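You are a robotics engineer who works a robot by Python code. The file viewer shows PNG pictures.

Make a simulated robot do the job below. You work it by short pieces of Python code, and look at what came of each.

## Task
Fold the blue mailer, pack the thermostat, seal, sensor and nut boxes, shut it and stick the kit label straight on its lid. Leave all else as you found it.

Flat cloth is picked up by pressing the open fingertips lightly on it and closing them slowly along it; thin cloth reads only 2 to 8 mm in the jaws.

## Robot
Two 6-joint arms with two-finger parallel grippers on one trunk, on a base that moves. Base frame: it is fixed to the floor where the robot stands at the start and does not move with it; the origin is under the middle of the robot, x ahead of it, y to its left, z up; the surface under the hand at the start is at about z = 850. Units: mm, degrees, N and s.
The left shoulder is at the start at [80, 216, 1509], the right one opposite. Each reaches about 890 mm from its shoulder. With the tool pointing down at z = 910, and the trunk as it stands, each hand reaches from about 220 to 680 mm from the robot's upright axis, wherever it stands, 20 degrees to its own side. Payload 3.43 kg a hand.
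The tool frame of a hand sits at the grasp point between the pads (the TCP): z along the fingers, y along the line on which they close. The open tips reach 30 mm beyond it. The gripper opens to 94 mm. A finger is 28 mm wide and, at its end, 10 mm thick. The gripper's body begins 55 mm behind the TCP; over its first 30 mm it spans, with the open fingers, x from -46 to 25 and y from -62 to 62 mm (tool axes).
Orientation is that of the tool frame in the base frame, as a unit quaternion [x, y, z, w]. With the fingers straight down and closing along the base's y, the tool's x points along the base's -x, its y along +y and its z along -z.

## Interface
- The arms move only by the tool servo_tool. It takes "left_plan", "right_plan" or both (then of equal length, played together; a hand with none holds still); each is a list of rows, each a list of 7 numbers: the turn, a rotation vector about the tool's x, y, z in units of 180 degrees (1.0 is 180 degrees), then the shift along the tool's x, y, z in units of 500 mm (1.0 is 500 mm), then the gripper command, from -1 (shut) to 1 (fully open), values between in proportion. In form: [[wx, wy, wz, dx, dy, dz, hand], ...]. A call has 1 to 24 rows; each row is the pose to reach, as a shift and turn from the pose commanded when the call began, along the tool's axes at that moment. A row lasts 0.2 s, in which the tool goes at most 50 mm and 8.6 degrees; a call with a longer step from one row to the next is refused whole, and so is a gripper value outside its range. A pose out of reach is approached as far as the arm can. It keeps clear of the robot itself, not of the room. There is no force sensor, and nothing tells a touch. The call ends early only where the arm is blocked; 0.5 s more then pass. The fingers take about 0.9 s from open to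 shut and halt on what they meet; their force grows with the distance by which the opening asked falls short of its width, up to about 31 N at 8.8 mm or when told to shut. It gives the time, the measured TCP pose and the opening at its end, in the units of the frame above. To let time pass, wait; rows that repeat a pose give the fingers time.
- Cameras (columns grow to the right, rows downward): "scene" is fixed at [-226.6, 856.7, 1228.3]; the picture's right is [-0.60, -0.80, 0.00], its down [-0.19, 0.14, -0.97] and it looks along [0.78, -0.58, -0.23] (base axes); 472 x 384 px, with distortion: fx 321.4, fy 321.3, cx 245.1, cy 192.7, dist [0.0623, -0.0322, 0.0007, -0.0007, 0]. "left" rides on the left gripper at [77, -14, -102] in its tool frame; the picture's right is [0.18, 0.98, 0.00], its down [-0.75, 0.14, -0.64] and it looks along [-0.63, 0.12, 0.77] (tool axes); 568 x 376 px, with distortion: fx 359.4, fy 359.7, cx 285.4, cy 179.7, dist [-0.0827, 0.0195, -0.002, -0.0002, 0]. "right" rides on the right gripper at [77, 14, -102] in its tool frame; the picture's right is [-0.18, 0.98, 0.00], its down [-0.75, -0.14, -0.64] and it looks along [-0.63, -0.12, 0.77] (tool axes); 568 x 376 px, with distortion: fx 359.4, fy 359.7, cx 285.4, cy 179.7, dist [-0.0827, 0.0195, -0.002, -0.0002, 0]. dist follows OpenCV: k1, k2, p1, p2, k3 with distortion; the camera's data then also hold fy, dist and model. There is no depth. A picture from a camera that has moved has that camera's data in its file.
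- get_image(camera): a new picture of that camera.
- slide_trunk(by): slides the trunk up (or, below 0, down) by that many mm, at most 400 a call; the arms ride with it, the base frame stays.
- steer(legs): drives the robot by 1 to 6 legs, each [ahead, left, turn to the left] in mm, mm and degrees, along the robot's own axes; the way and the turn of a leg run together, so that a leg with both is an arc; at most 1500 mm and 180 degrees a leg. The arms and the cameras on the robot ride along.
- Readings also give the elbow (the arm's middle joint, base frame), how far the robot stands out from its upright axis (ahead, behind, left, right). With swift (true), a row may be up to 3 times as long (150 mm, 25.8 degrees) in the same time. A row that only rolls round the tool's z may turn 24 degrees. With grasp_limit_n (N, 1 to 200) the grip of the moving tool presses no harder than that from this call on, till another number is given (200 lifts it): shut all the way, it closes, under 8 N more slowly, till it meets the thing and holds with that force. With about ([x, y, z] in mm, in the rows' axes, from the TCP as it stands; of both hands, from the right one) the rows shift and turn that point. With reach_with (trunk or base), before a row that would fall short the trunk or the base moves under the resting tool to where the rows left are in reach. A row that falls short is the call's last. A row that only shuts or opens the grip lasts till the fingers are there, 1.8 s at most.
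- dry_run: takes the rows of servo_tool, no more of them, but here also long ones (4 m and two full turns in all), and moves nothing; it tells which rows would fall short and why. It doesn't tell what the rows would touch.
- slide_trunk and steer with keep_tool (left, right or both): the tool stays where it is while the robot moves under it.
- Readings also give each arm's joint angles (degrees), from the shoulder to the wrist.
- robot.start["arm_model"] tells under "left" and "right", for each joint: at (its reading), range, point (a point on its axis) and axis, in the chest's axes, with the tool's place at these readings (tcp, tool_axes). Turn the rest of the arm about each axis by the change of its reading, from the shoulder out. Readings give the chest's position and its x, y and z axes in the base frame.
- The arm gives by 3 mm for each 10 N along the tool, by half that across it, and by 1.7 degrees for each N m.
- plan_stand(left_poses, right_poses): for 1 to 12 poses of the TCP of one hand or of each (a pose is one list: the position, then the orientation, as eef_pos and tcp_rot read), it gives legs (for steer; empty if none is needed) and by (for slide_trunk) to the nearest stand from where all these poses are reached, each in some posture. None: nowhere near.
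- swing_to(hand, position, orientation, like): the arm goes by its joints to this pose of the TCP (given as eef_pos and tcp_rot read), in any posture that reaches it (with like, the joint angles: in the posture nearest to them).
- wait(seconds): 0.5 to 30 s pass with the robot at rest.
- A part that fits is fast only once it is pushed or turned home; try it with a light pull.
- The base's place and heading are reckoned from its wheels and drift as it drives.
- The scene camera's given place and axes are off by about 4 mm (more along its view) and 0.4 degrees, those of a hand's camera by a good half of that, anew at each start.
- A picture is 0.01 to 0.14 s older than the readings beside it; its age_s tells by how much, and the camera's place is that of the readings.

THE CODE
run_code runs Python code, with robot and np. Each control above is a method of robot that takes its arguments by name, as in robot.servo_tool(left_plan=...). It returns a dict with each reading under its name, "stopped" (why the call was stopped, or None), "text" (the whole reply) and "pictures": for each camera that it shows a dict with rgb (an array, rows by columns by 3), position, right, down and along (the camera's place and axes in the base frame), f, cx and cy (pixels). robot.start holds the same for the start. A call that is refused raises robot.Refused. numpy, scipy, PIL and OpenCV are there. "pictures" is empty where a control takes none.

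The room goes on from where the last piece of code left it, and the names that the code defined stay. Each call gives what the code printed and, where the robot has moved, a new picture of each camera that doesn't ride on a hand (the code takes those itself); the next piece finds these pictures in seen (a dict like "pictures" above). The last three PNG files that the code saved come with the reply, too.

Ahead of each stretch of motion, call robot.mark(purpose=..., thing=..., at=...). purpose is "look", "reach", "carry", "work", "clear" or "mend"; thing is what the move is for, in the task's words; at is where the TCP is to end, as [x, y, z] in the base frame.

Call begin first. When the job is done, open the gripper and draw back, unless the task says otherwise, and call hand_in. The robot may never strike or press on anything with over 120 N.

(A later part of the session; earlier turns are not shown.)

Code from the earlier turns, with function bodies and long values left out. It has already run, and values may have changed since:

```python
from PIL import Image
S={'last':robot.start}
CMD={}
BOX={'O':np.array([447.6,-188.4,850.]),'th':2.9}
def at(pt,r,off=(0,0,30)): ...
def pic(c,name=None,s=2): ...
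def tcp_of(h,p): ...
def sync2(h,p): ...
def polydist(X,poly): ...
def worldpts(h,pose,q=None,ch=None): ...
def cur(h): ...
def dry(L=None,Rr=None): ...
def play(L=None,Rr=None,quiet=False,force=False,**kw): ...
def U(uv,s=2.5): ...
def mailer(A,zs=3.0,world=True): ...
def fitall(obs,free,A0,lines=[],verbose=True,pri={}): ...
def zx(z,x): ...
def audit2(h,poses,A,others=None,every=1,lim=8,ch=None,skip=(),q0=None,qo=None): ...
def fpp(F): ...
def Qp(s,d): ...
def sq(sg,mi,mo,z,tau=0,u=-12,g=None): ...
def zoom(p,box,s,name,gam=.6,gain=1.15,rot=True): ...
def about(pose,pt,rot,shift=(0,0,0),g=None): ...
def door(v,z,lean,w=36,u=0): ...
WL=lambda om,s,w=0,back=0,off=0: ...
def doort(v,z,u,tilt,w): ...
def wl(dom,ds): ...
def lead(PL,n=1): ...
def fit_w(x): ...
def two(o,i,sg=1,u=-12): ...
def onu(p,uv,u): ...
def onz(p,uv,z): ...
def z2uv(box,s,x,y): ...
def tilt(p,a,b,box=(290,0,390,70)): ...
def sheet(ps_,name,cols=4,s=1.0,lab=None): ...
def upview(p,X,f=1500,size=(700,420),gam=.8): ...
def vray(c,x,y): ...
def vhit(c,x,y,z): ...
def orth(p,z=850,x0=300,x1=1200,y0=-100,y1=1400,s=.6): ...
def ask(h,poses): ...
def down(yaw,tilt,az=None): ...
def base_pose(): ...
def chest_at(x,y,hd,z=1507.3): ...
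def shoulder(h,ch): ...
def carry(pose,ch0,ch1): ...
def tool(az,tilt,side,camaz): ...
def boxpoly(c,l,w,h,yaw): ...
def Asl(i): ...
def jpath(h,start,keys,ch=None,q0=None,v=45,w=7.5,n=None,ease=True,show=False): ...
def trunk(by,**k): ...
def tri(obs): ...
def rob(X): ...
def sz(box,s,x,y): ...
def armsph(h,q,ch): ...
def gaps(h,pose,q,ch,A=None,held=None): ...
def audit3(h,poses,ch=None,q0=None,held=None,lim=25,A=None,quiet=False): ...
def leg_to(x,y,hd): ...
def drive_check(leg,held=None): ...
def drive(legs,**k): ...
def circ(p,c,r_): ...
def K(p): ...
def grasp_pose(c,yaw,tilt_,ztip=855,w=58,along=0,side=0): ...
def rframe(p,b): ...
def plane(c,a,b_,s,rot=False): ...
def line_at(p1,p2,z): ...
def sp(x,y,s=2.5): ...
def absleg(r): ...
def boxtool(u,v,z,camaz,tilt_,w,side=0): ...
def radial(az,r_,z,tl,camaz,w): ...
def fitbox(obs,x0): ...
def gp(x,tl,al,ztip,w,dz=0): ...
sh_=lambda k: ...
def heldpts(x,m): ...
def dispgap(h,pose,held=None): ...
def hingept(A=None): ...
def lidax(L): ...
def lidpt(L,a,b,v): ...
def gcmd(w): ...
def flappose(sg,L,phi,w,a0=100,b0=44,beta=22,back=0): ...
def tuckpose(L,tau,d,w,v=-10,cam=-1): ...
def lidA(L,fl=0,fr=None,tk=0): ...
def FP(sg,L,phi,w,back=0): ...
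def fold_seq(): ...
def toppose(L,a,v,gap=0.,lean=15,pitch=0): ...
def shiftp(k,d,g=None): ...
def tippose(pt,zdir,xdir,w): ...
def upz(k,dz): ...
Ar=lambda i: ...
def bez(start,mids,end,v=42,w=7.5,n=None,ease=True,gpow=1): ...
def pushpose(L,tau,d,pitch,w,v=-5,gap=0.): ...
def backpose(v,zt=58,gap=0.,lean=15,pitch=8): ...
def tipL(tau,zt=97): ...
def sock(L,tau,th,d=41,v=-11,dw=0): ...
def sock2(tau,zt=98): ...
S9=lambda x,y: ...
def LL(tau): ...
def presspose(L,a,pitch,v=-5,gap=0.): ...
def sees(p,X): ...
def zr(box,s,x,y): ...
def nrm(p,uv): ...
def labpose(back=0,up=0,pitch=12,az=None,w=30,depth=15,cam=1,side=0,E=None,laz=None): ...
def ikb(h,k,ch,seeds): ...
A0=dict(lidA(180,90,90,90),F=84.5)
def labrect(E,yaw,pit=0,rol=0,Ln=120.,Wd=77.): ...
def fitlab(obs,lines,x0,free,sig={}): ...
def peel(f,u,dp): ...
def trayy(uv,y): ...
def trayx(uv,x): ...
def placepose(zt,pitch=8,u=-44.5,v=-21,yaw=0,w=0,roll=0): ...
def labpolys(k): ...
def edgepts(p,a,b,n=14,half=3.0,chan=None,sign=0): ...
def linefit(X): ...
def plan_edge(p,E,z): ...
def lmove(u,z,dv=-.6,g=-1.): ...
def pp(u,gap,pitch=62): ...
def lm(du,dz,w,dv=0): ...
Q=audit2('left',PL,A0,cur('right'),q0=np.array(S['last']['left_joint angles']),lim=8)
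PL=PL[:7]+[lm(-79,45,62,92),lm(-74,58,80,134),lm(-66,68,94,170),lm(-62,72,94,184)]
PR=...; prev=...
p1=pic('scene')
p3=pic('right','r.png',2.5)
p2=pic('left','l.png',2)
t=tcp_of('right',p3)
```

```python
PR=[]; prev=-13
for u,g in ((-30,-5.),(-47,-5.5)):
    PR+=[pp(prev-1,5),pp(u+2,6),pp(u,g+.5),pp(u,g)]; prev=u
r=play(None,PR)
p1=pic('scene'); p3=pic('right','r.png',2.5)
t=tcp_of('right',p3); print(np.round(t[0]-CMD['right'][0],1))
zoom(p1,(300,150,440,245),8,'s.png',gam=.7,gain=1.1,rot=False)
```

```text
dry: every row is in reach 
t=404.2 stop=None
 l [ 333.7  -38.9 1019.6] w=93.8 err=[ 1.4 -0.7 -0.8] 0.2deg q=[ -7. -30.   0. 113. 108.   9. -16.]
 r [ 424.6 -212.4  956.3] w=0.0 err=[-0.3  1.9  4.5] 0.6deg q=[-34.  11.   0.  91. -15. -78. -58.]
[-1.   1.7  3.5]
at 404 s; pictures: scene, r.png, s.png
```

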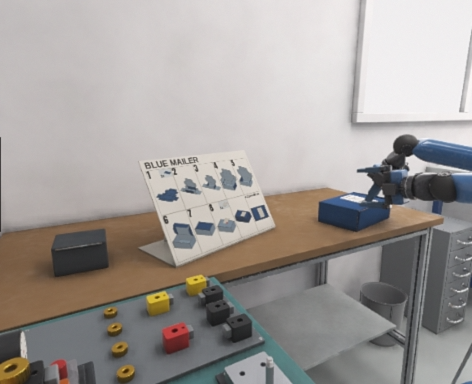

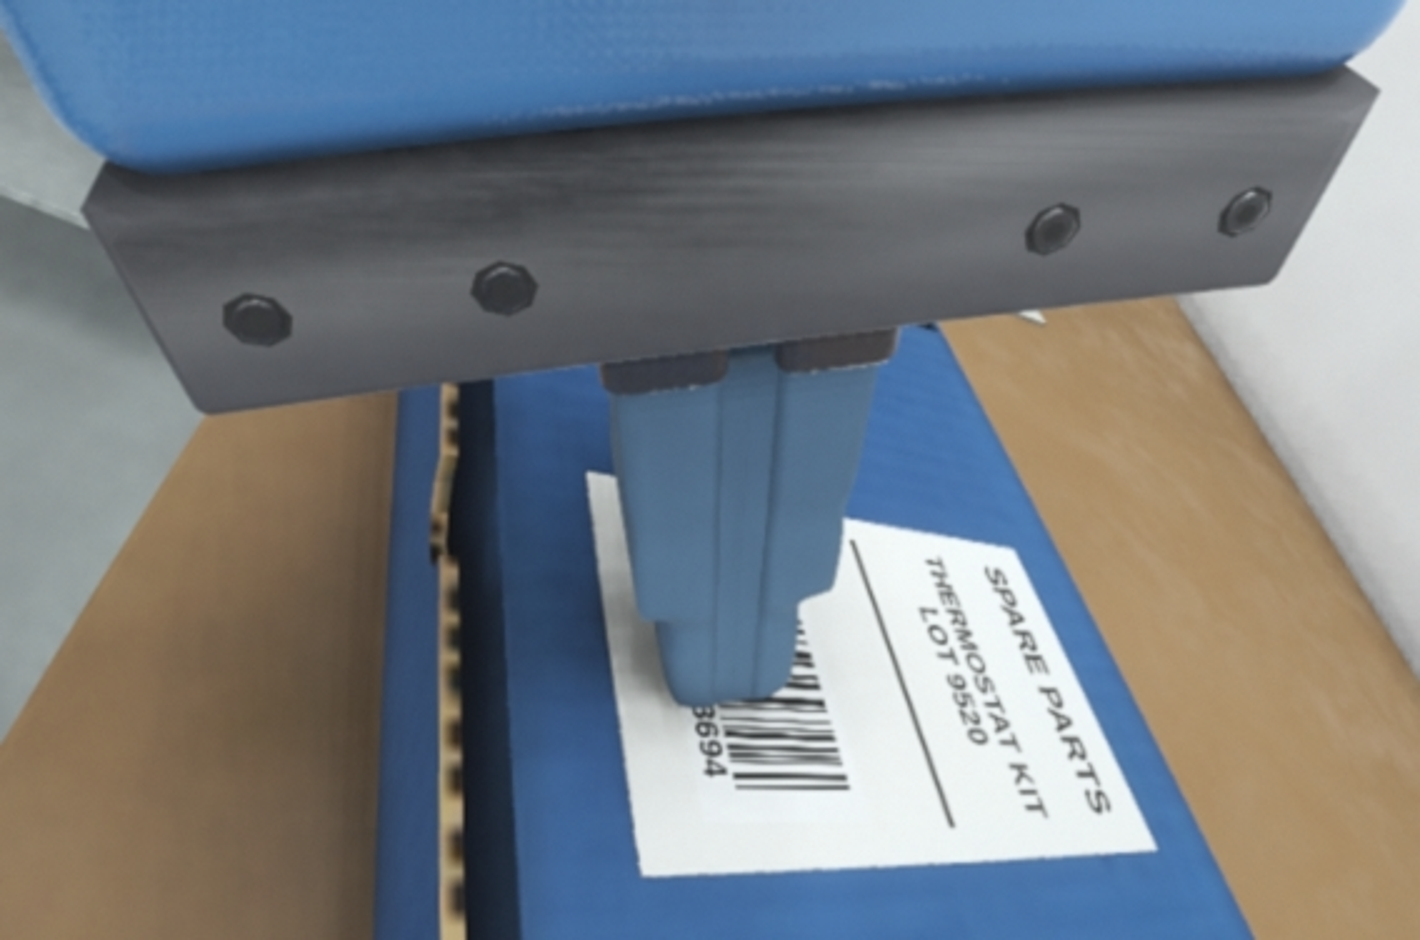

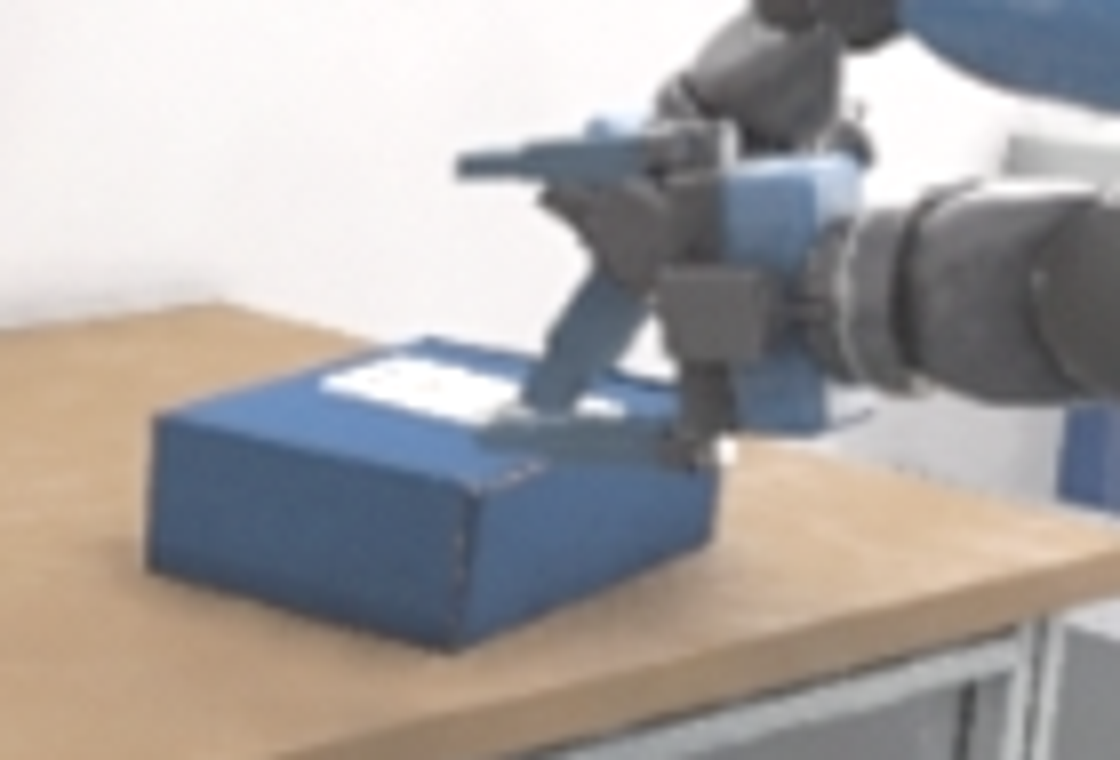

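```python
cr=cur('right'); RE=at((-85,-110,235),zx((np.cos(np.radians(56)),0,-np.sin(np.radians(56))),(0,-1,0)),(0,0,30))+(1.,)
PR=[pp(-47.5,6)]; PR+=bez(PR[0],[(-42,-22,135)],RE,v=36,gpow=1.3)
audit2('right',PR,A0,cur('left'),q0=np.array(S['last']['right_joint angles']),lim=5)
robot.mark(purpose='clear',thing='blue mailer with the kit label',at=[float(x) for x in RE[0]])
r=play(None,PR)
p1=pic('scene','s0.png',2); p3=pic('right','r.png',2.5); p2=pic('left'); sync2('right',p3)
zoom(p1,(300,150,440,245),8,'s.png',gam=.7,gain=1.1,rot=False)
```

```text
right 7 rows, ik 0.0 min [-33.   3.   0.  92. -15. -99. -72.] max [-26.  11.   0. 128. -14. -79. -59.] step 7.0 end [-26.   3.   0. 128. -14. -99. -72.]
dry: every row is in reach 
t=406.2 stop=None
 l [ 334.7  -37.2 1020.1] w=93.8 err=[ 2.4  1.  -0.3] 0.2deg q=[ -7. -30.   0. 113. 107.   9. -16.]
 r [ 385.2 -305.1 1109. ] w=93.9 err=[ 1.4  1.1 -0.9] 0.4deg q=[ -26.    4.    0.  128.  -14. -100.  -72.]
reading vs picture [-0.2 -0.4 -0. ] [ 0.   0.1 -0. ]
at 406 s; pictures: scene, s0.png, r.png, s.png
```

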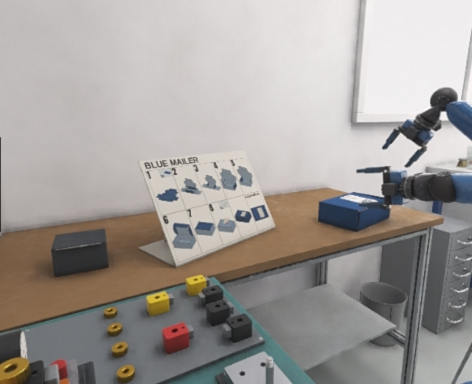

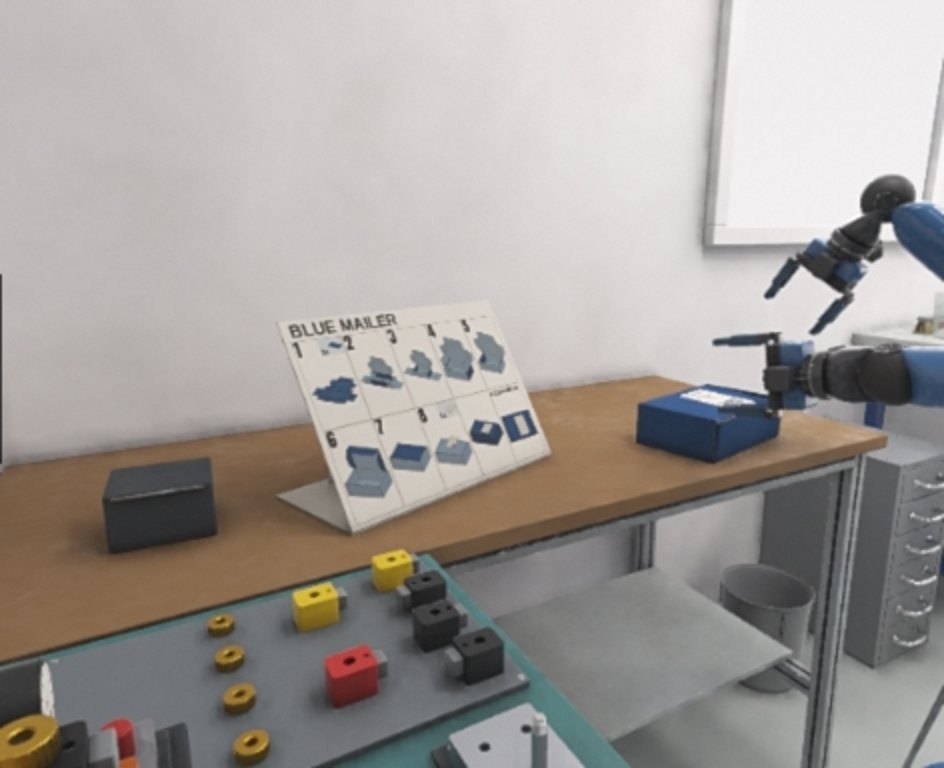

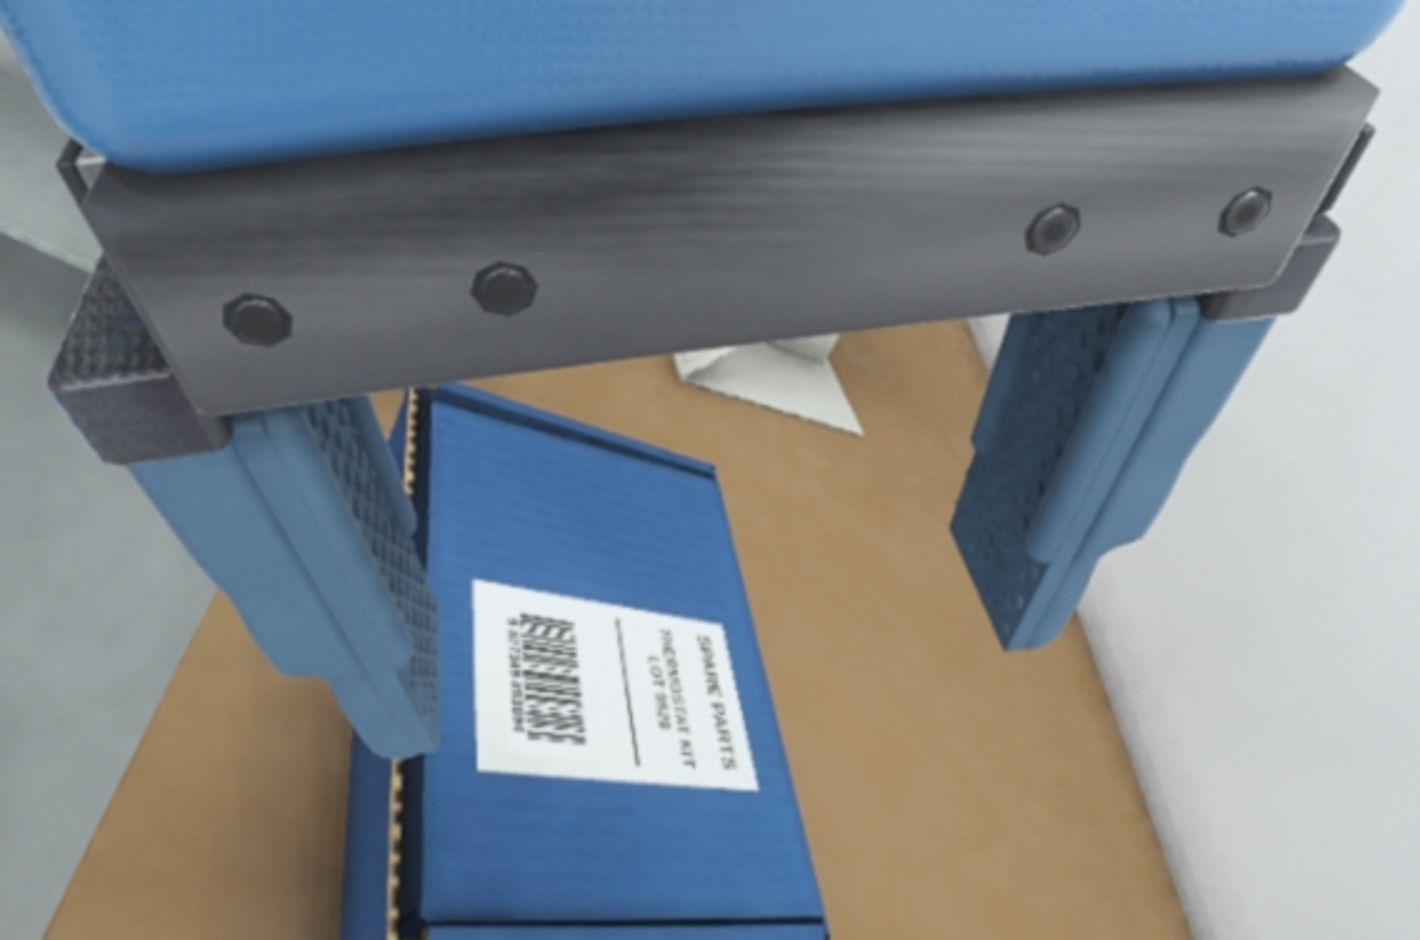

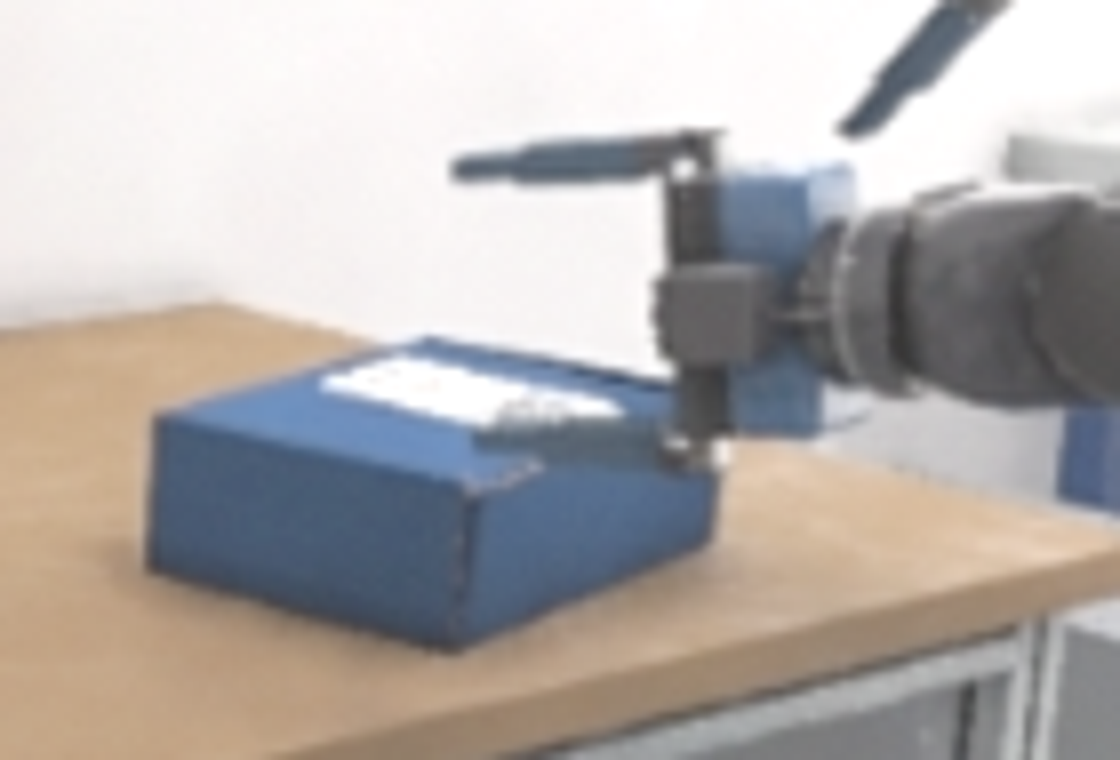

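```python
E={'front':[edgepts(p3,(434,410),(427,560),half=2),edgepts(p3,(425,770),(425,910),half=2)],'back':[edgepts(p3,(720,490),(822,905),chan=(1,0,-1))],'right':[edgepts(p3,(440,920),(805,916),half=1.6)],'left':[edgepts(p3,(450,404),(700,472),half=1.6)],
   'Lnear':[edgepts(p3,(473,590),(477,760))],'Lfar':[edgepts(p3,(724,635),(757,780))],'Lleft':[edgepts(p3,(485,580),(712,622))],'Lright':[edgepts(p3,(488,771),(748,790))]}
for k,v in E.items(): print(k,plan_edge(p3,np.vstack(v),77))
BOXs=dict(BOX)
oR_=[(p3,U((716,467)),'oL',2)]
lR=[(p3,U((352,745)),'F',0,1),(p3,U((341,935)),'F',0,1),(p3,U((397,770)),'F',5,6),(p3,U((393,935)),'F',5,6),(p3,U((413,395)),'F',2,3),(p3,U((425,900)),'Lid',2,3),(p3,U((434,410)),'Lid',2,3),(p3,U((720,490)),'Lid',0,1),(p3,U((822,905)),'Lid',0,1),(p3,U((460,384)),'oL',2,3)]
A2=fitall(oR_,['x','y','th','F'],A0,lR,pri={'F':4}); BOX.update(BOXs)
s0=robot.start['pictures']['scene']['rgb'] if 'scene' in robot.start['pictures'] else None
Image.fromarray(np.hstack([s0,p1['rgb']])).resize((1888,768),Image.BICUBIC).save('cmp.png')
zoom(p3,(220,0,450,240),4.5,'r2.png',gam=.7,gain=1.1)
for h in ('left','right'):
    X=np.vstack(list(worldpts(h,cur(h)).values())); print(h,'to mailer',round(min(polydist(X,v).min() for v in mailer(A0).values())))
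```

```text
front (array([-76.8, -15.3]), np.float64(-0.23), np.float64(0.12))
back (array([ 74.7, -11.6]), np.float64(-0.16), np.float64(0.07))
right (array([  -8.7, -108.1]), np.float64(0.29), np.float64(0.08))
left (array([ -5.6, 104.1]), np.float64(2.84), np.float64(0.56))
Lnear (array([-59.3, -26.6]), np.float64(0.02), np.float64(0.1))
Lfar (array([ 56.1, -23.9]), np.float64(-0.09), np.float64(0.1))
Lleft (array([-4.1, 14.4]), np.float64(1.32), np.float64(0.09))
Lright (array([ -5.2, -61.2]), np.float64(0.86), np.float64(0.04))
{'x': 475.7, 'y': -186.4, 'th': 4.1, 'F': 83.5} res [-0.4  0.1 -2.3 -2.1  0.1 -0.2  0.3 -0.7 -0.4  1.8  2.6  0. ]
left to mailer 56
right to mailer 136
at 406 s; pictures: cmp.png, r2.png
```

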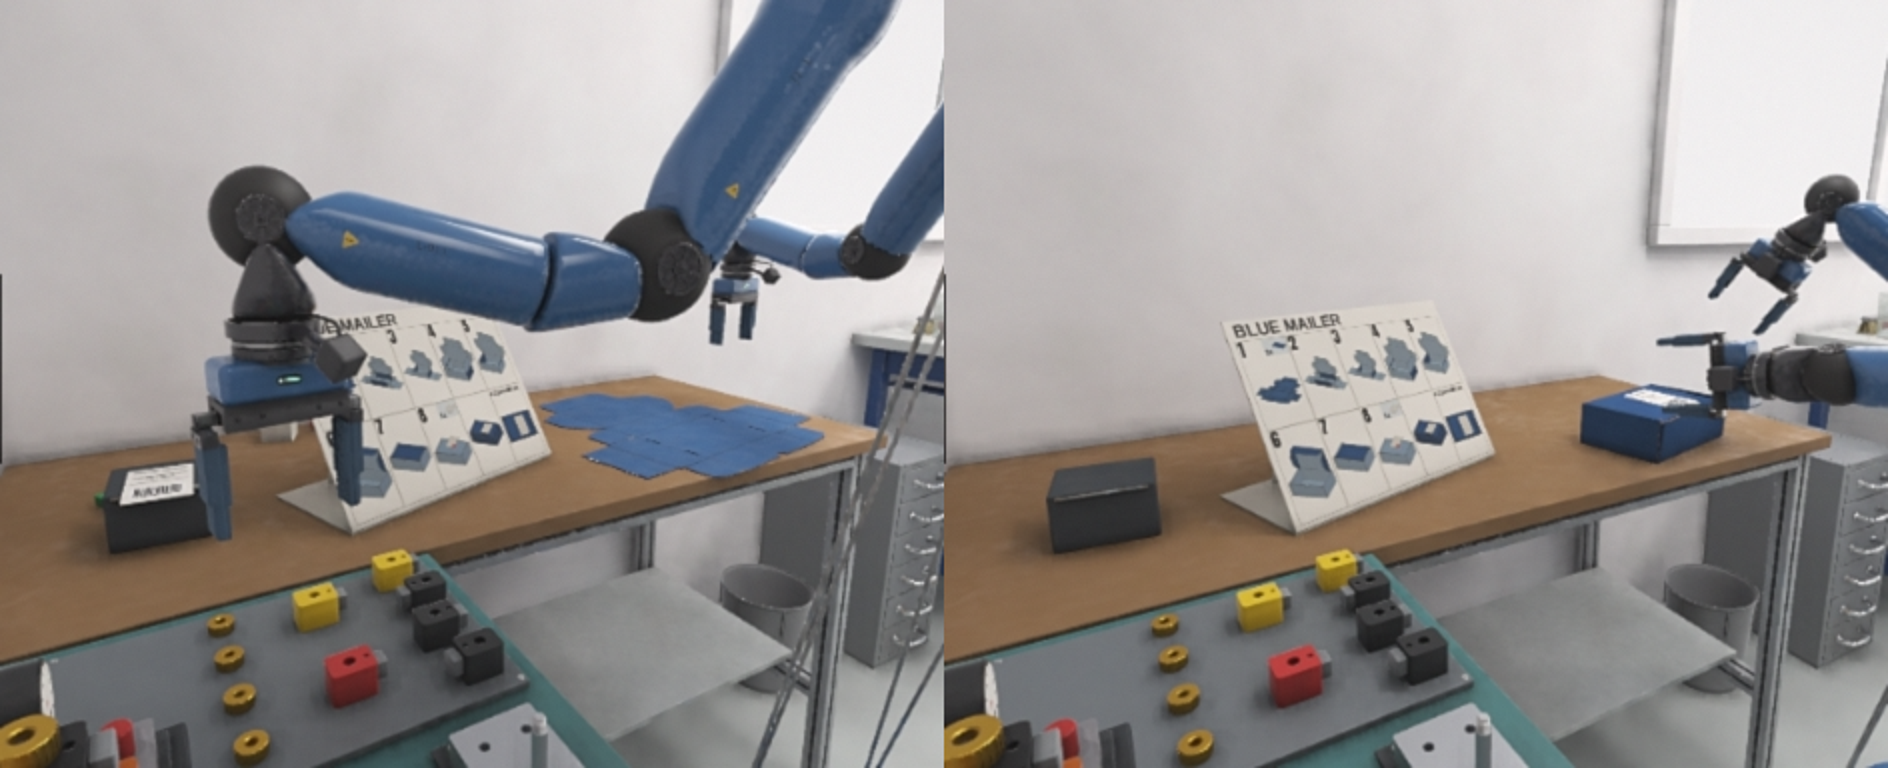

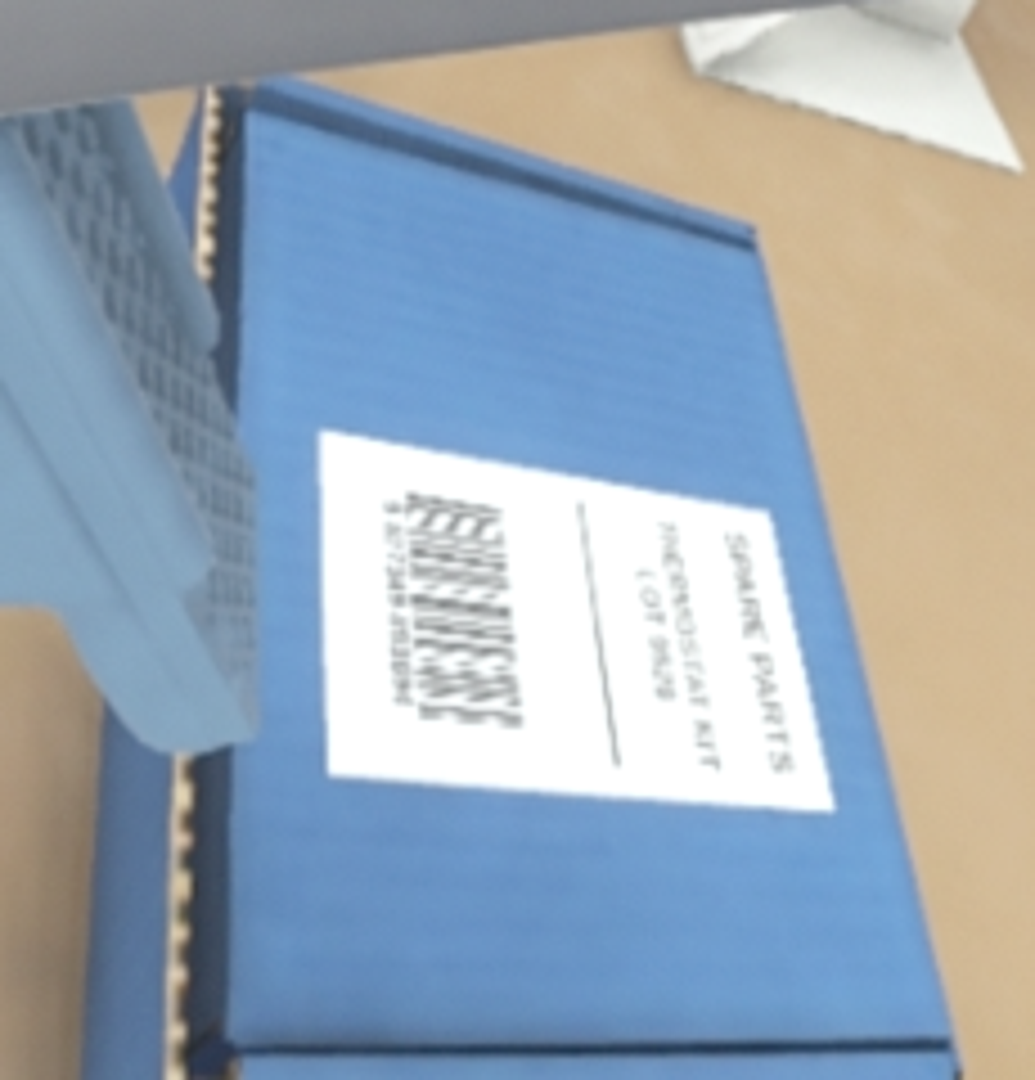

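Request:
hand_in()

```text
Handed in.
```

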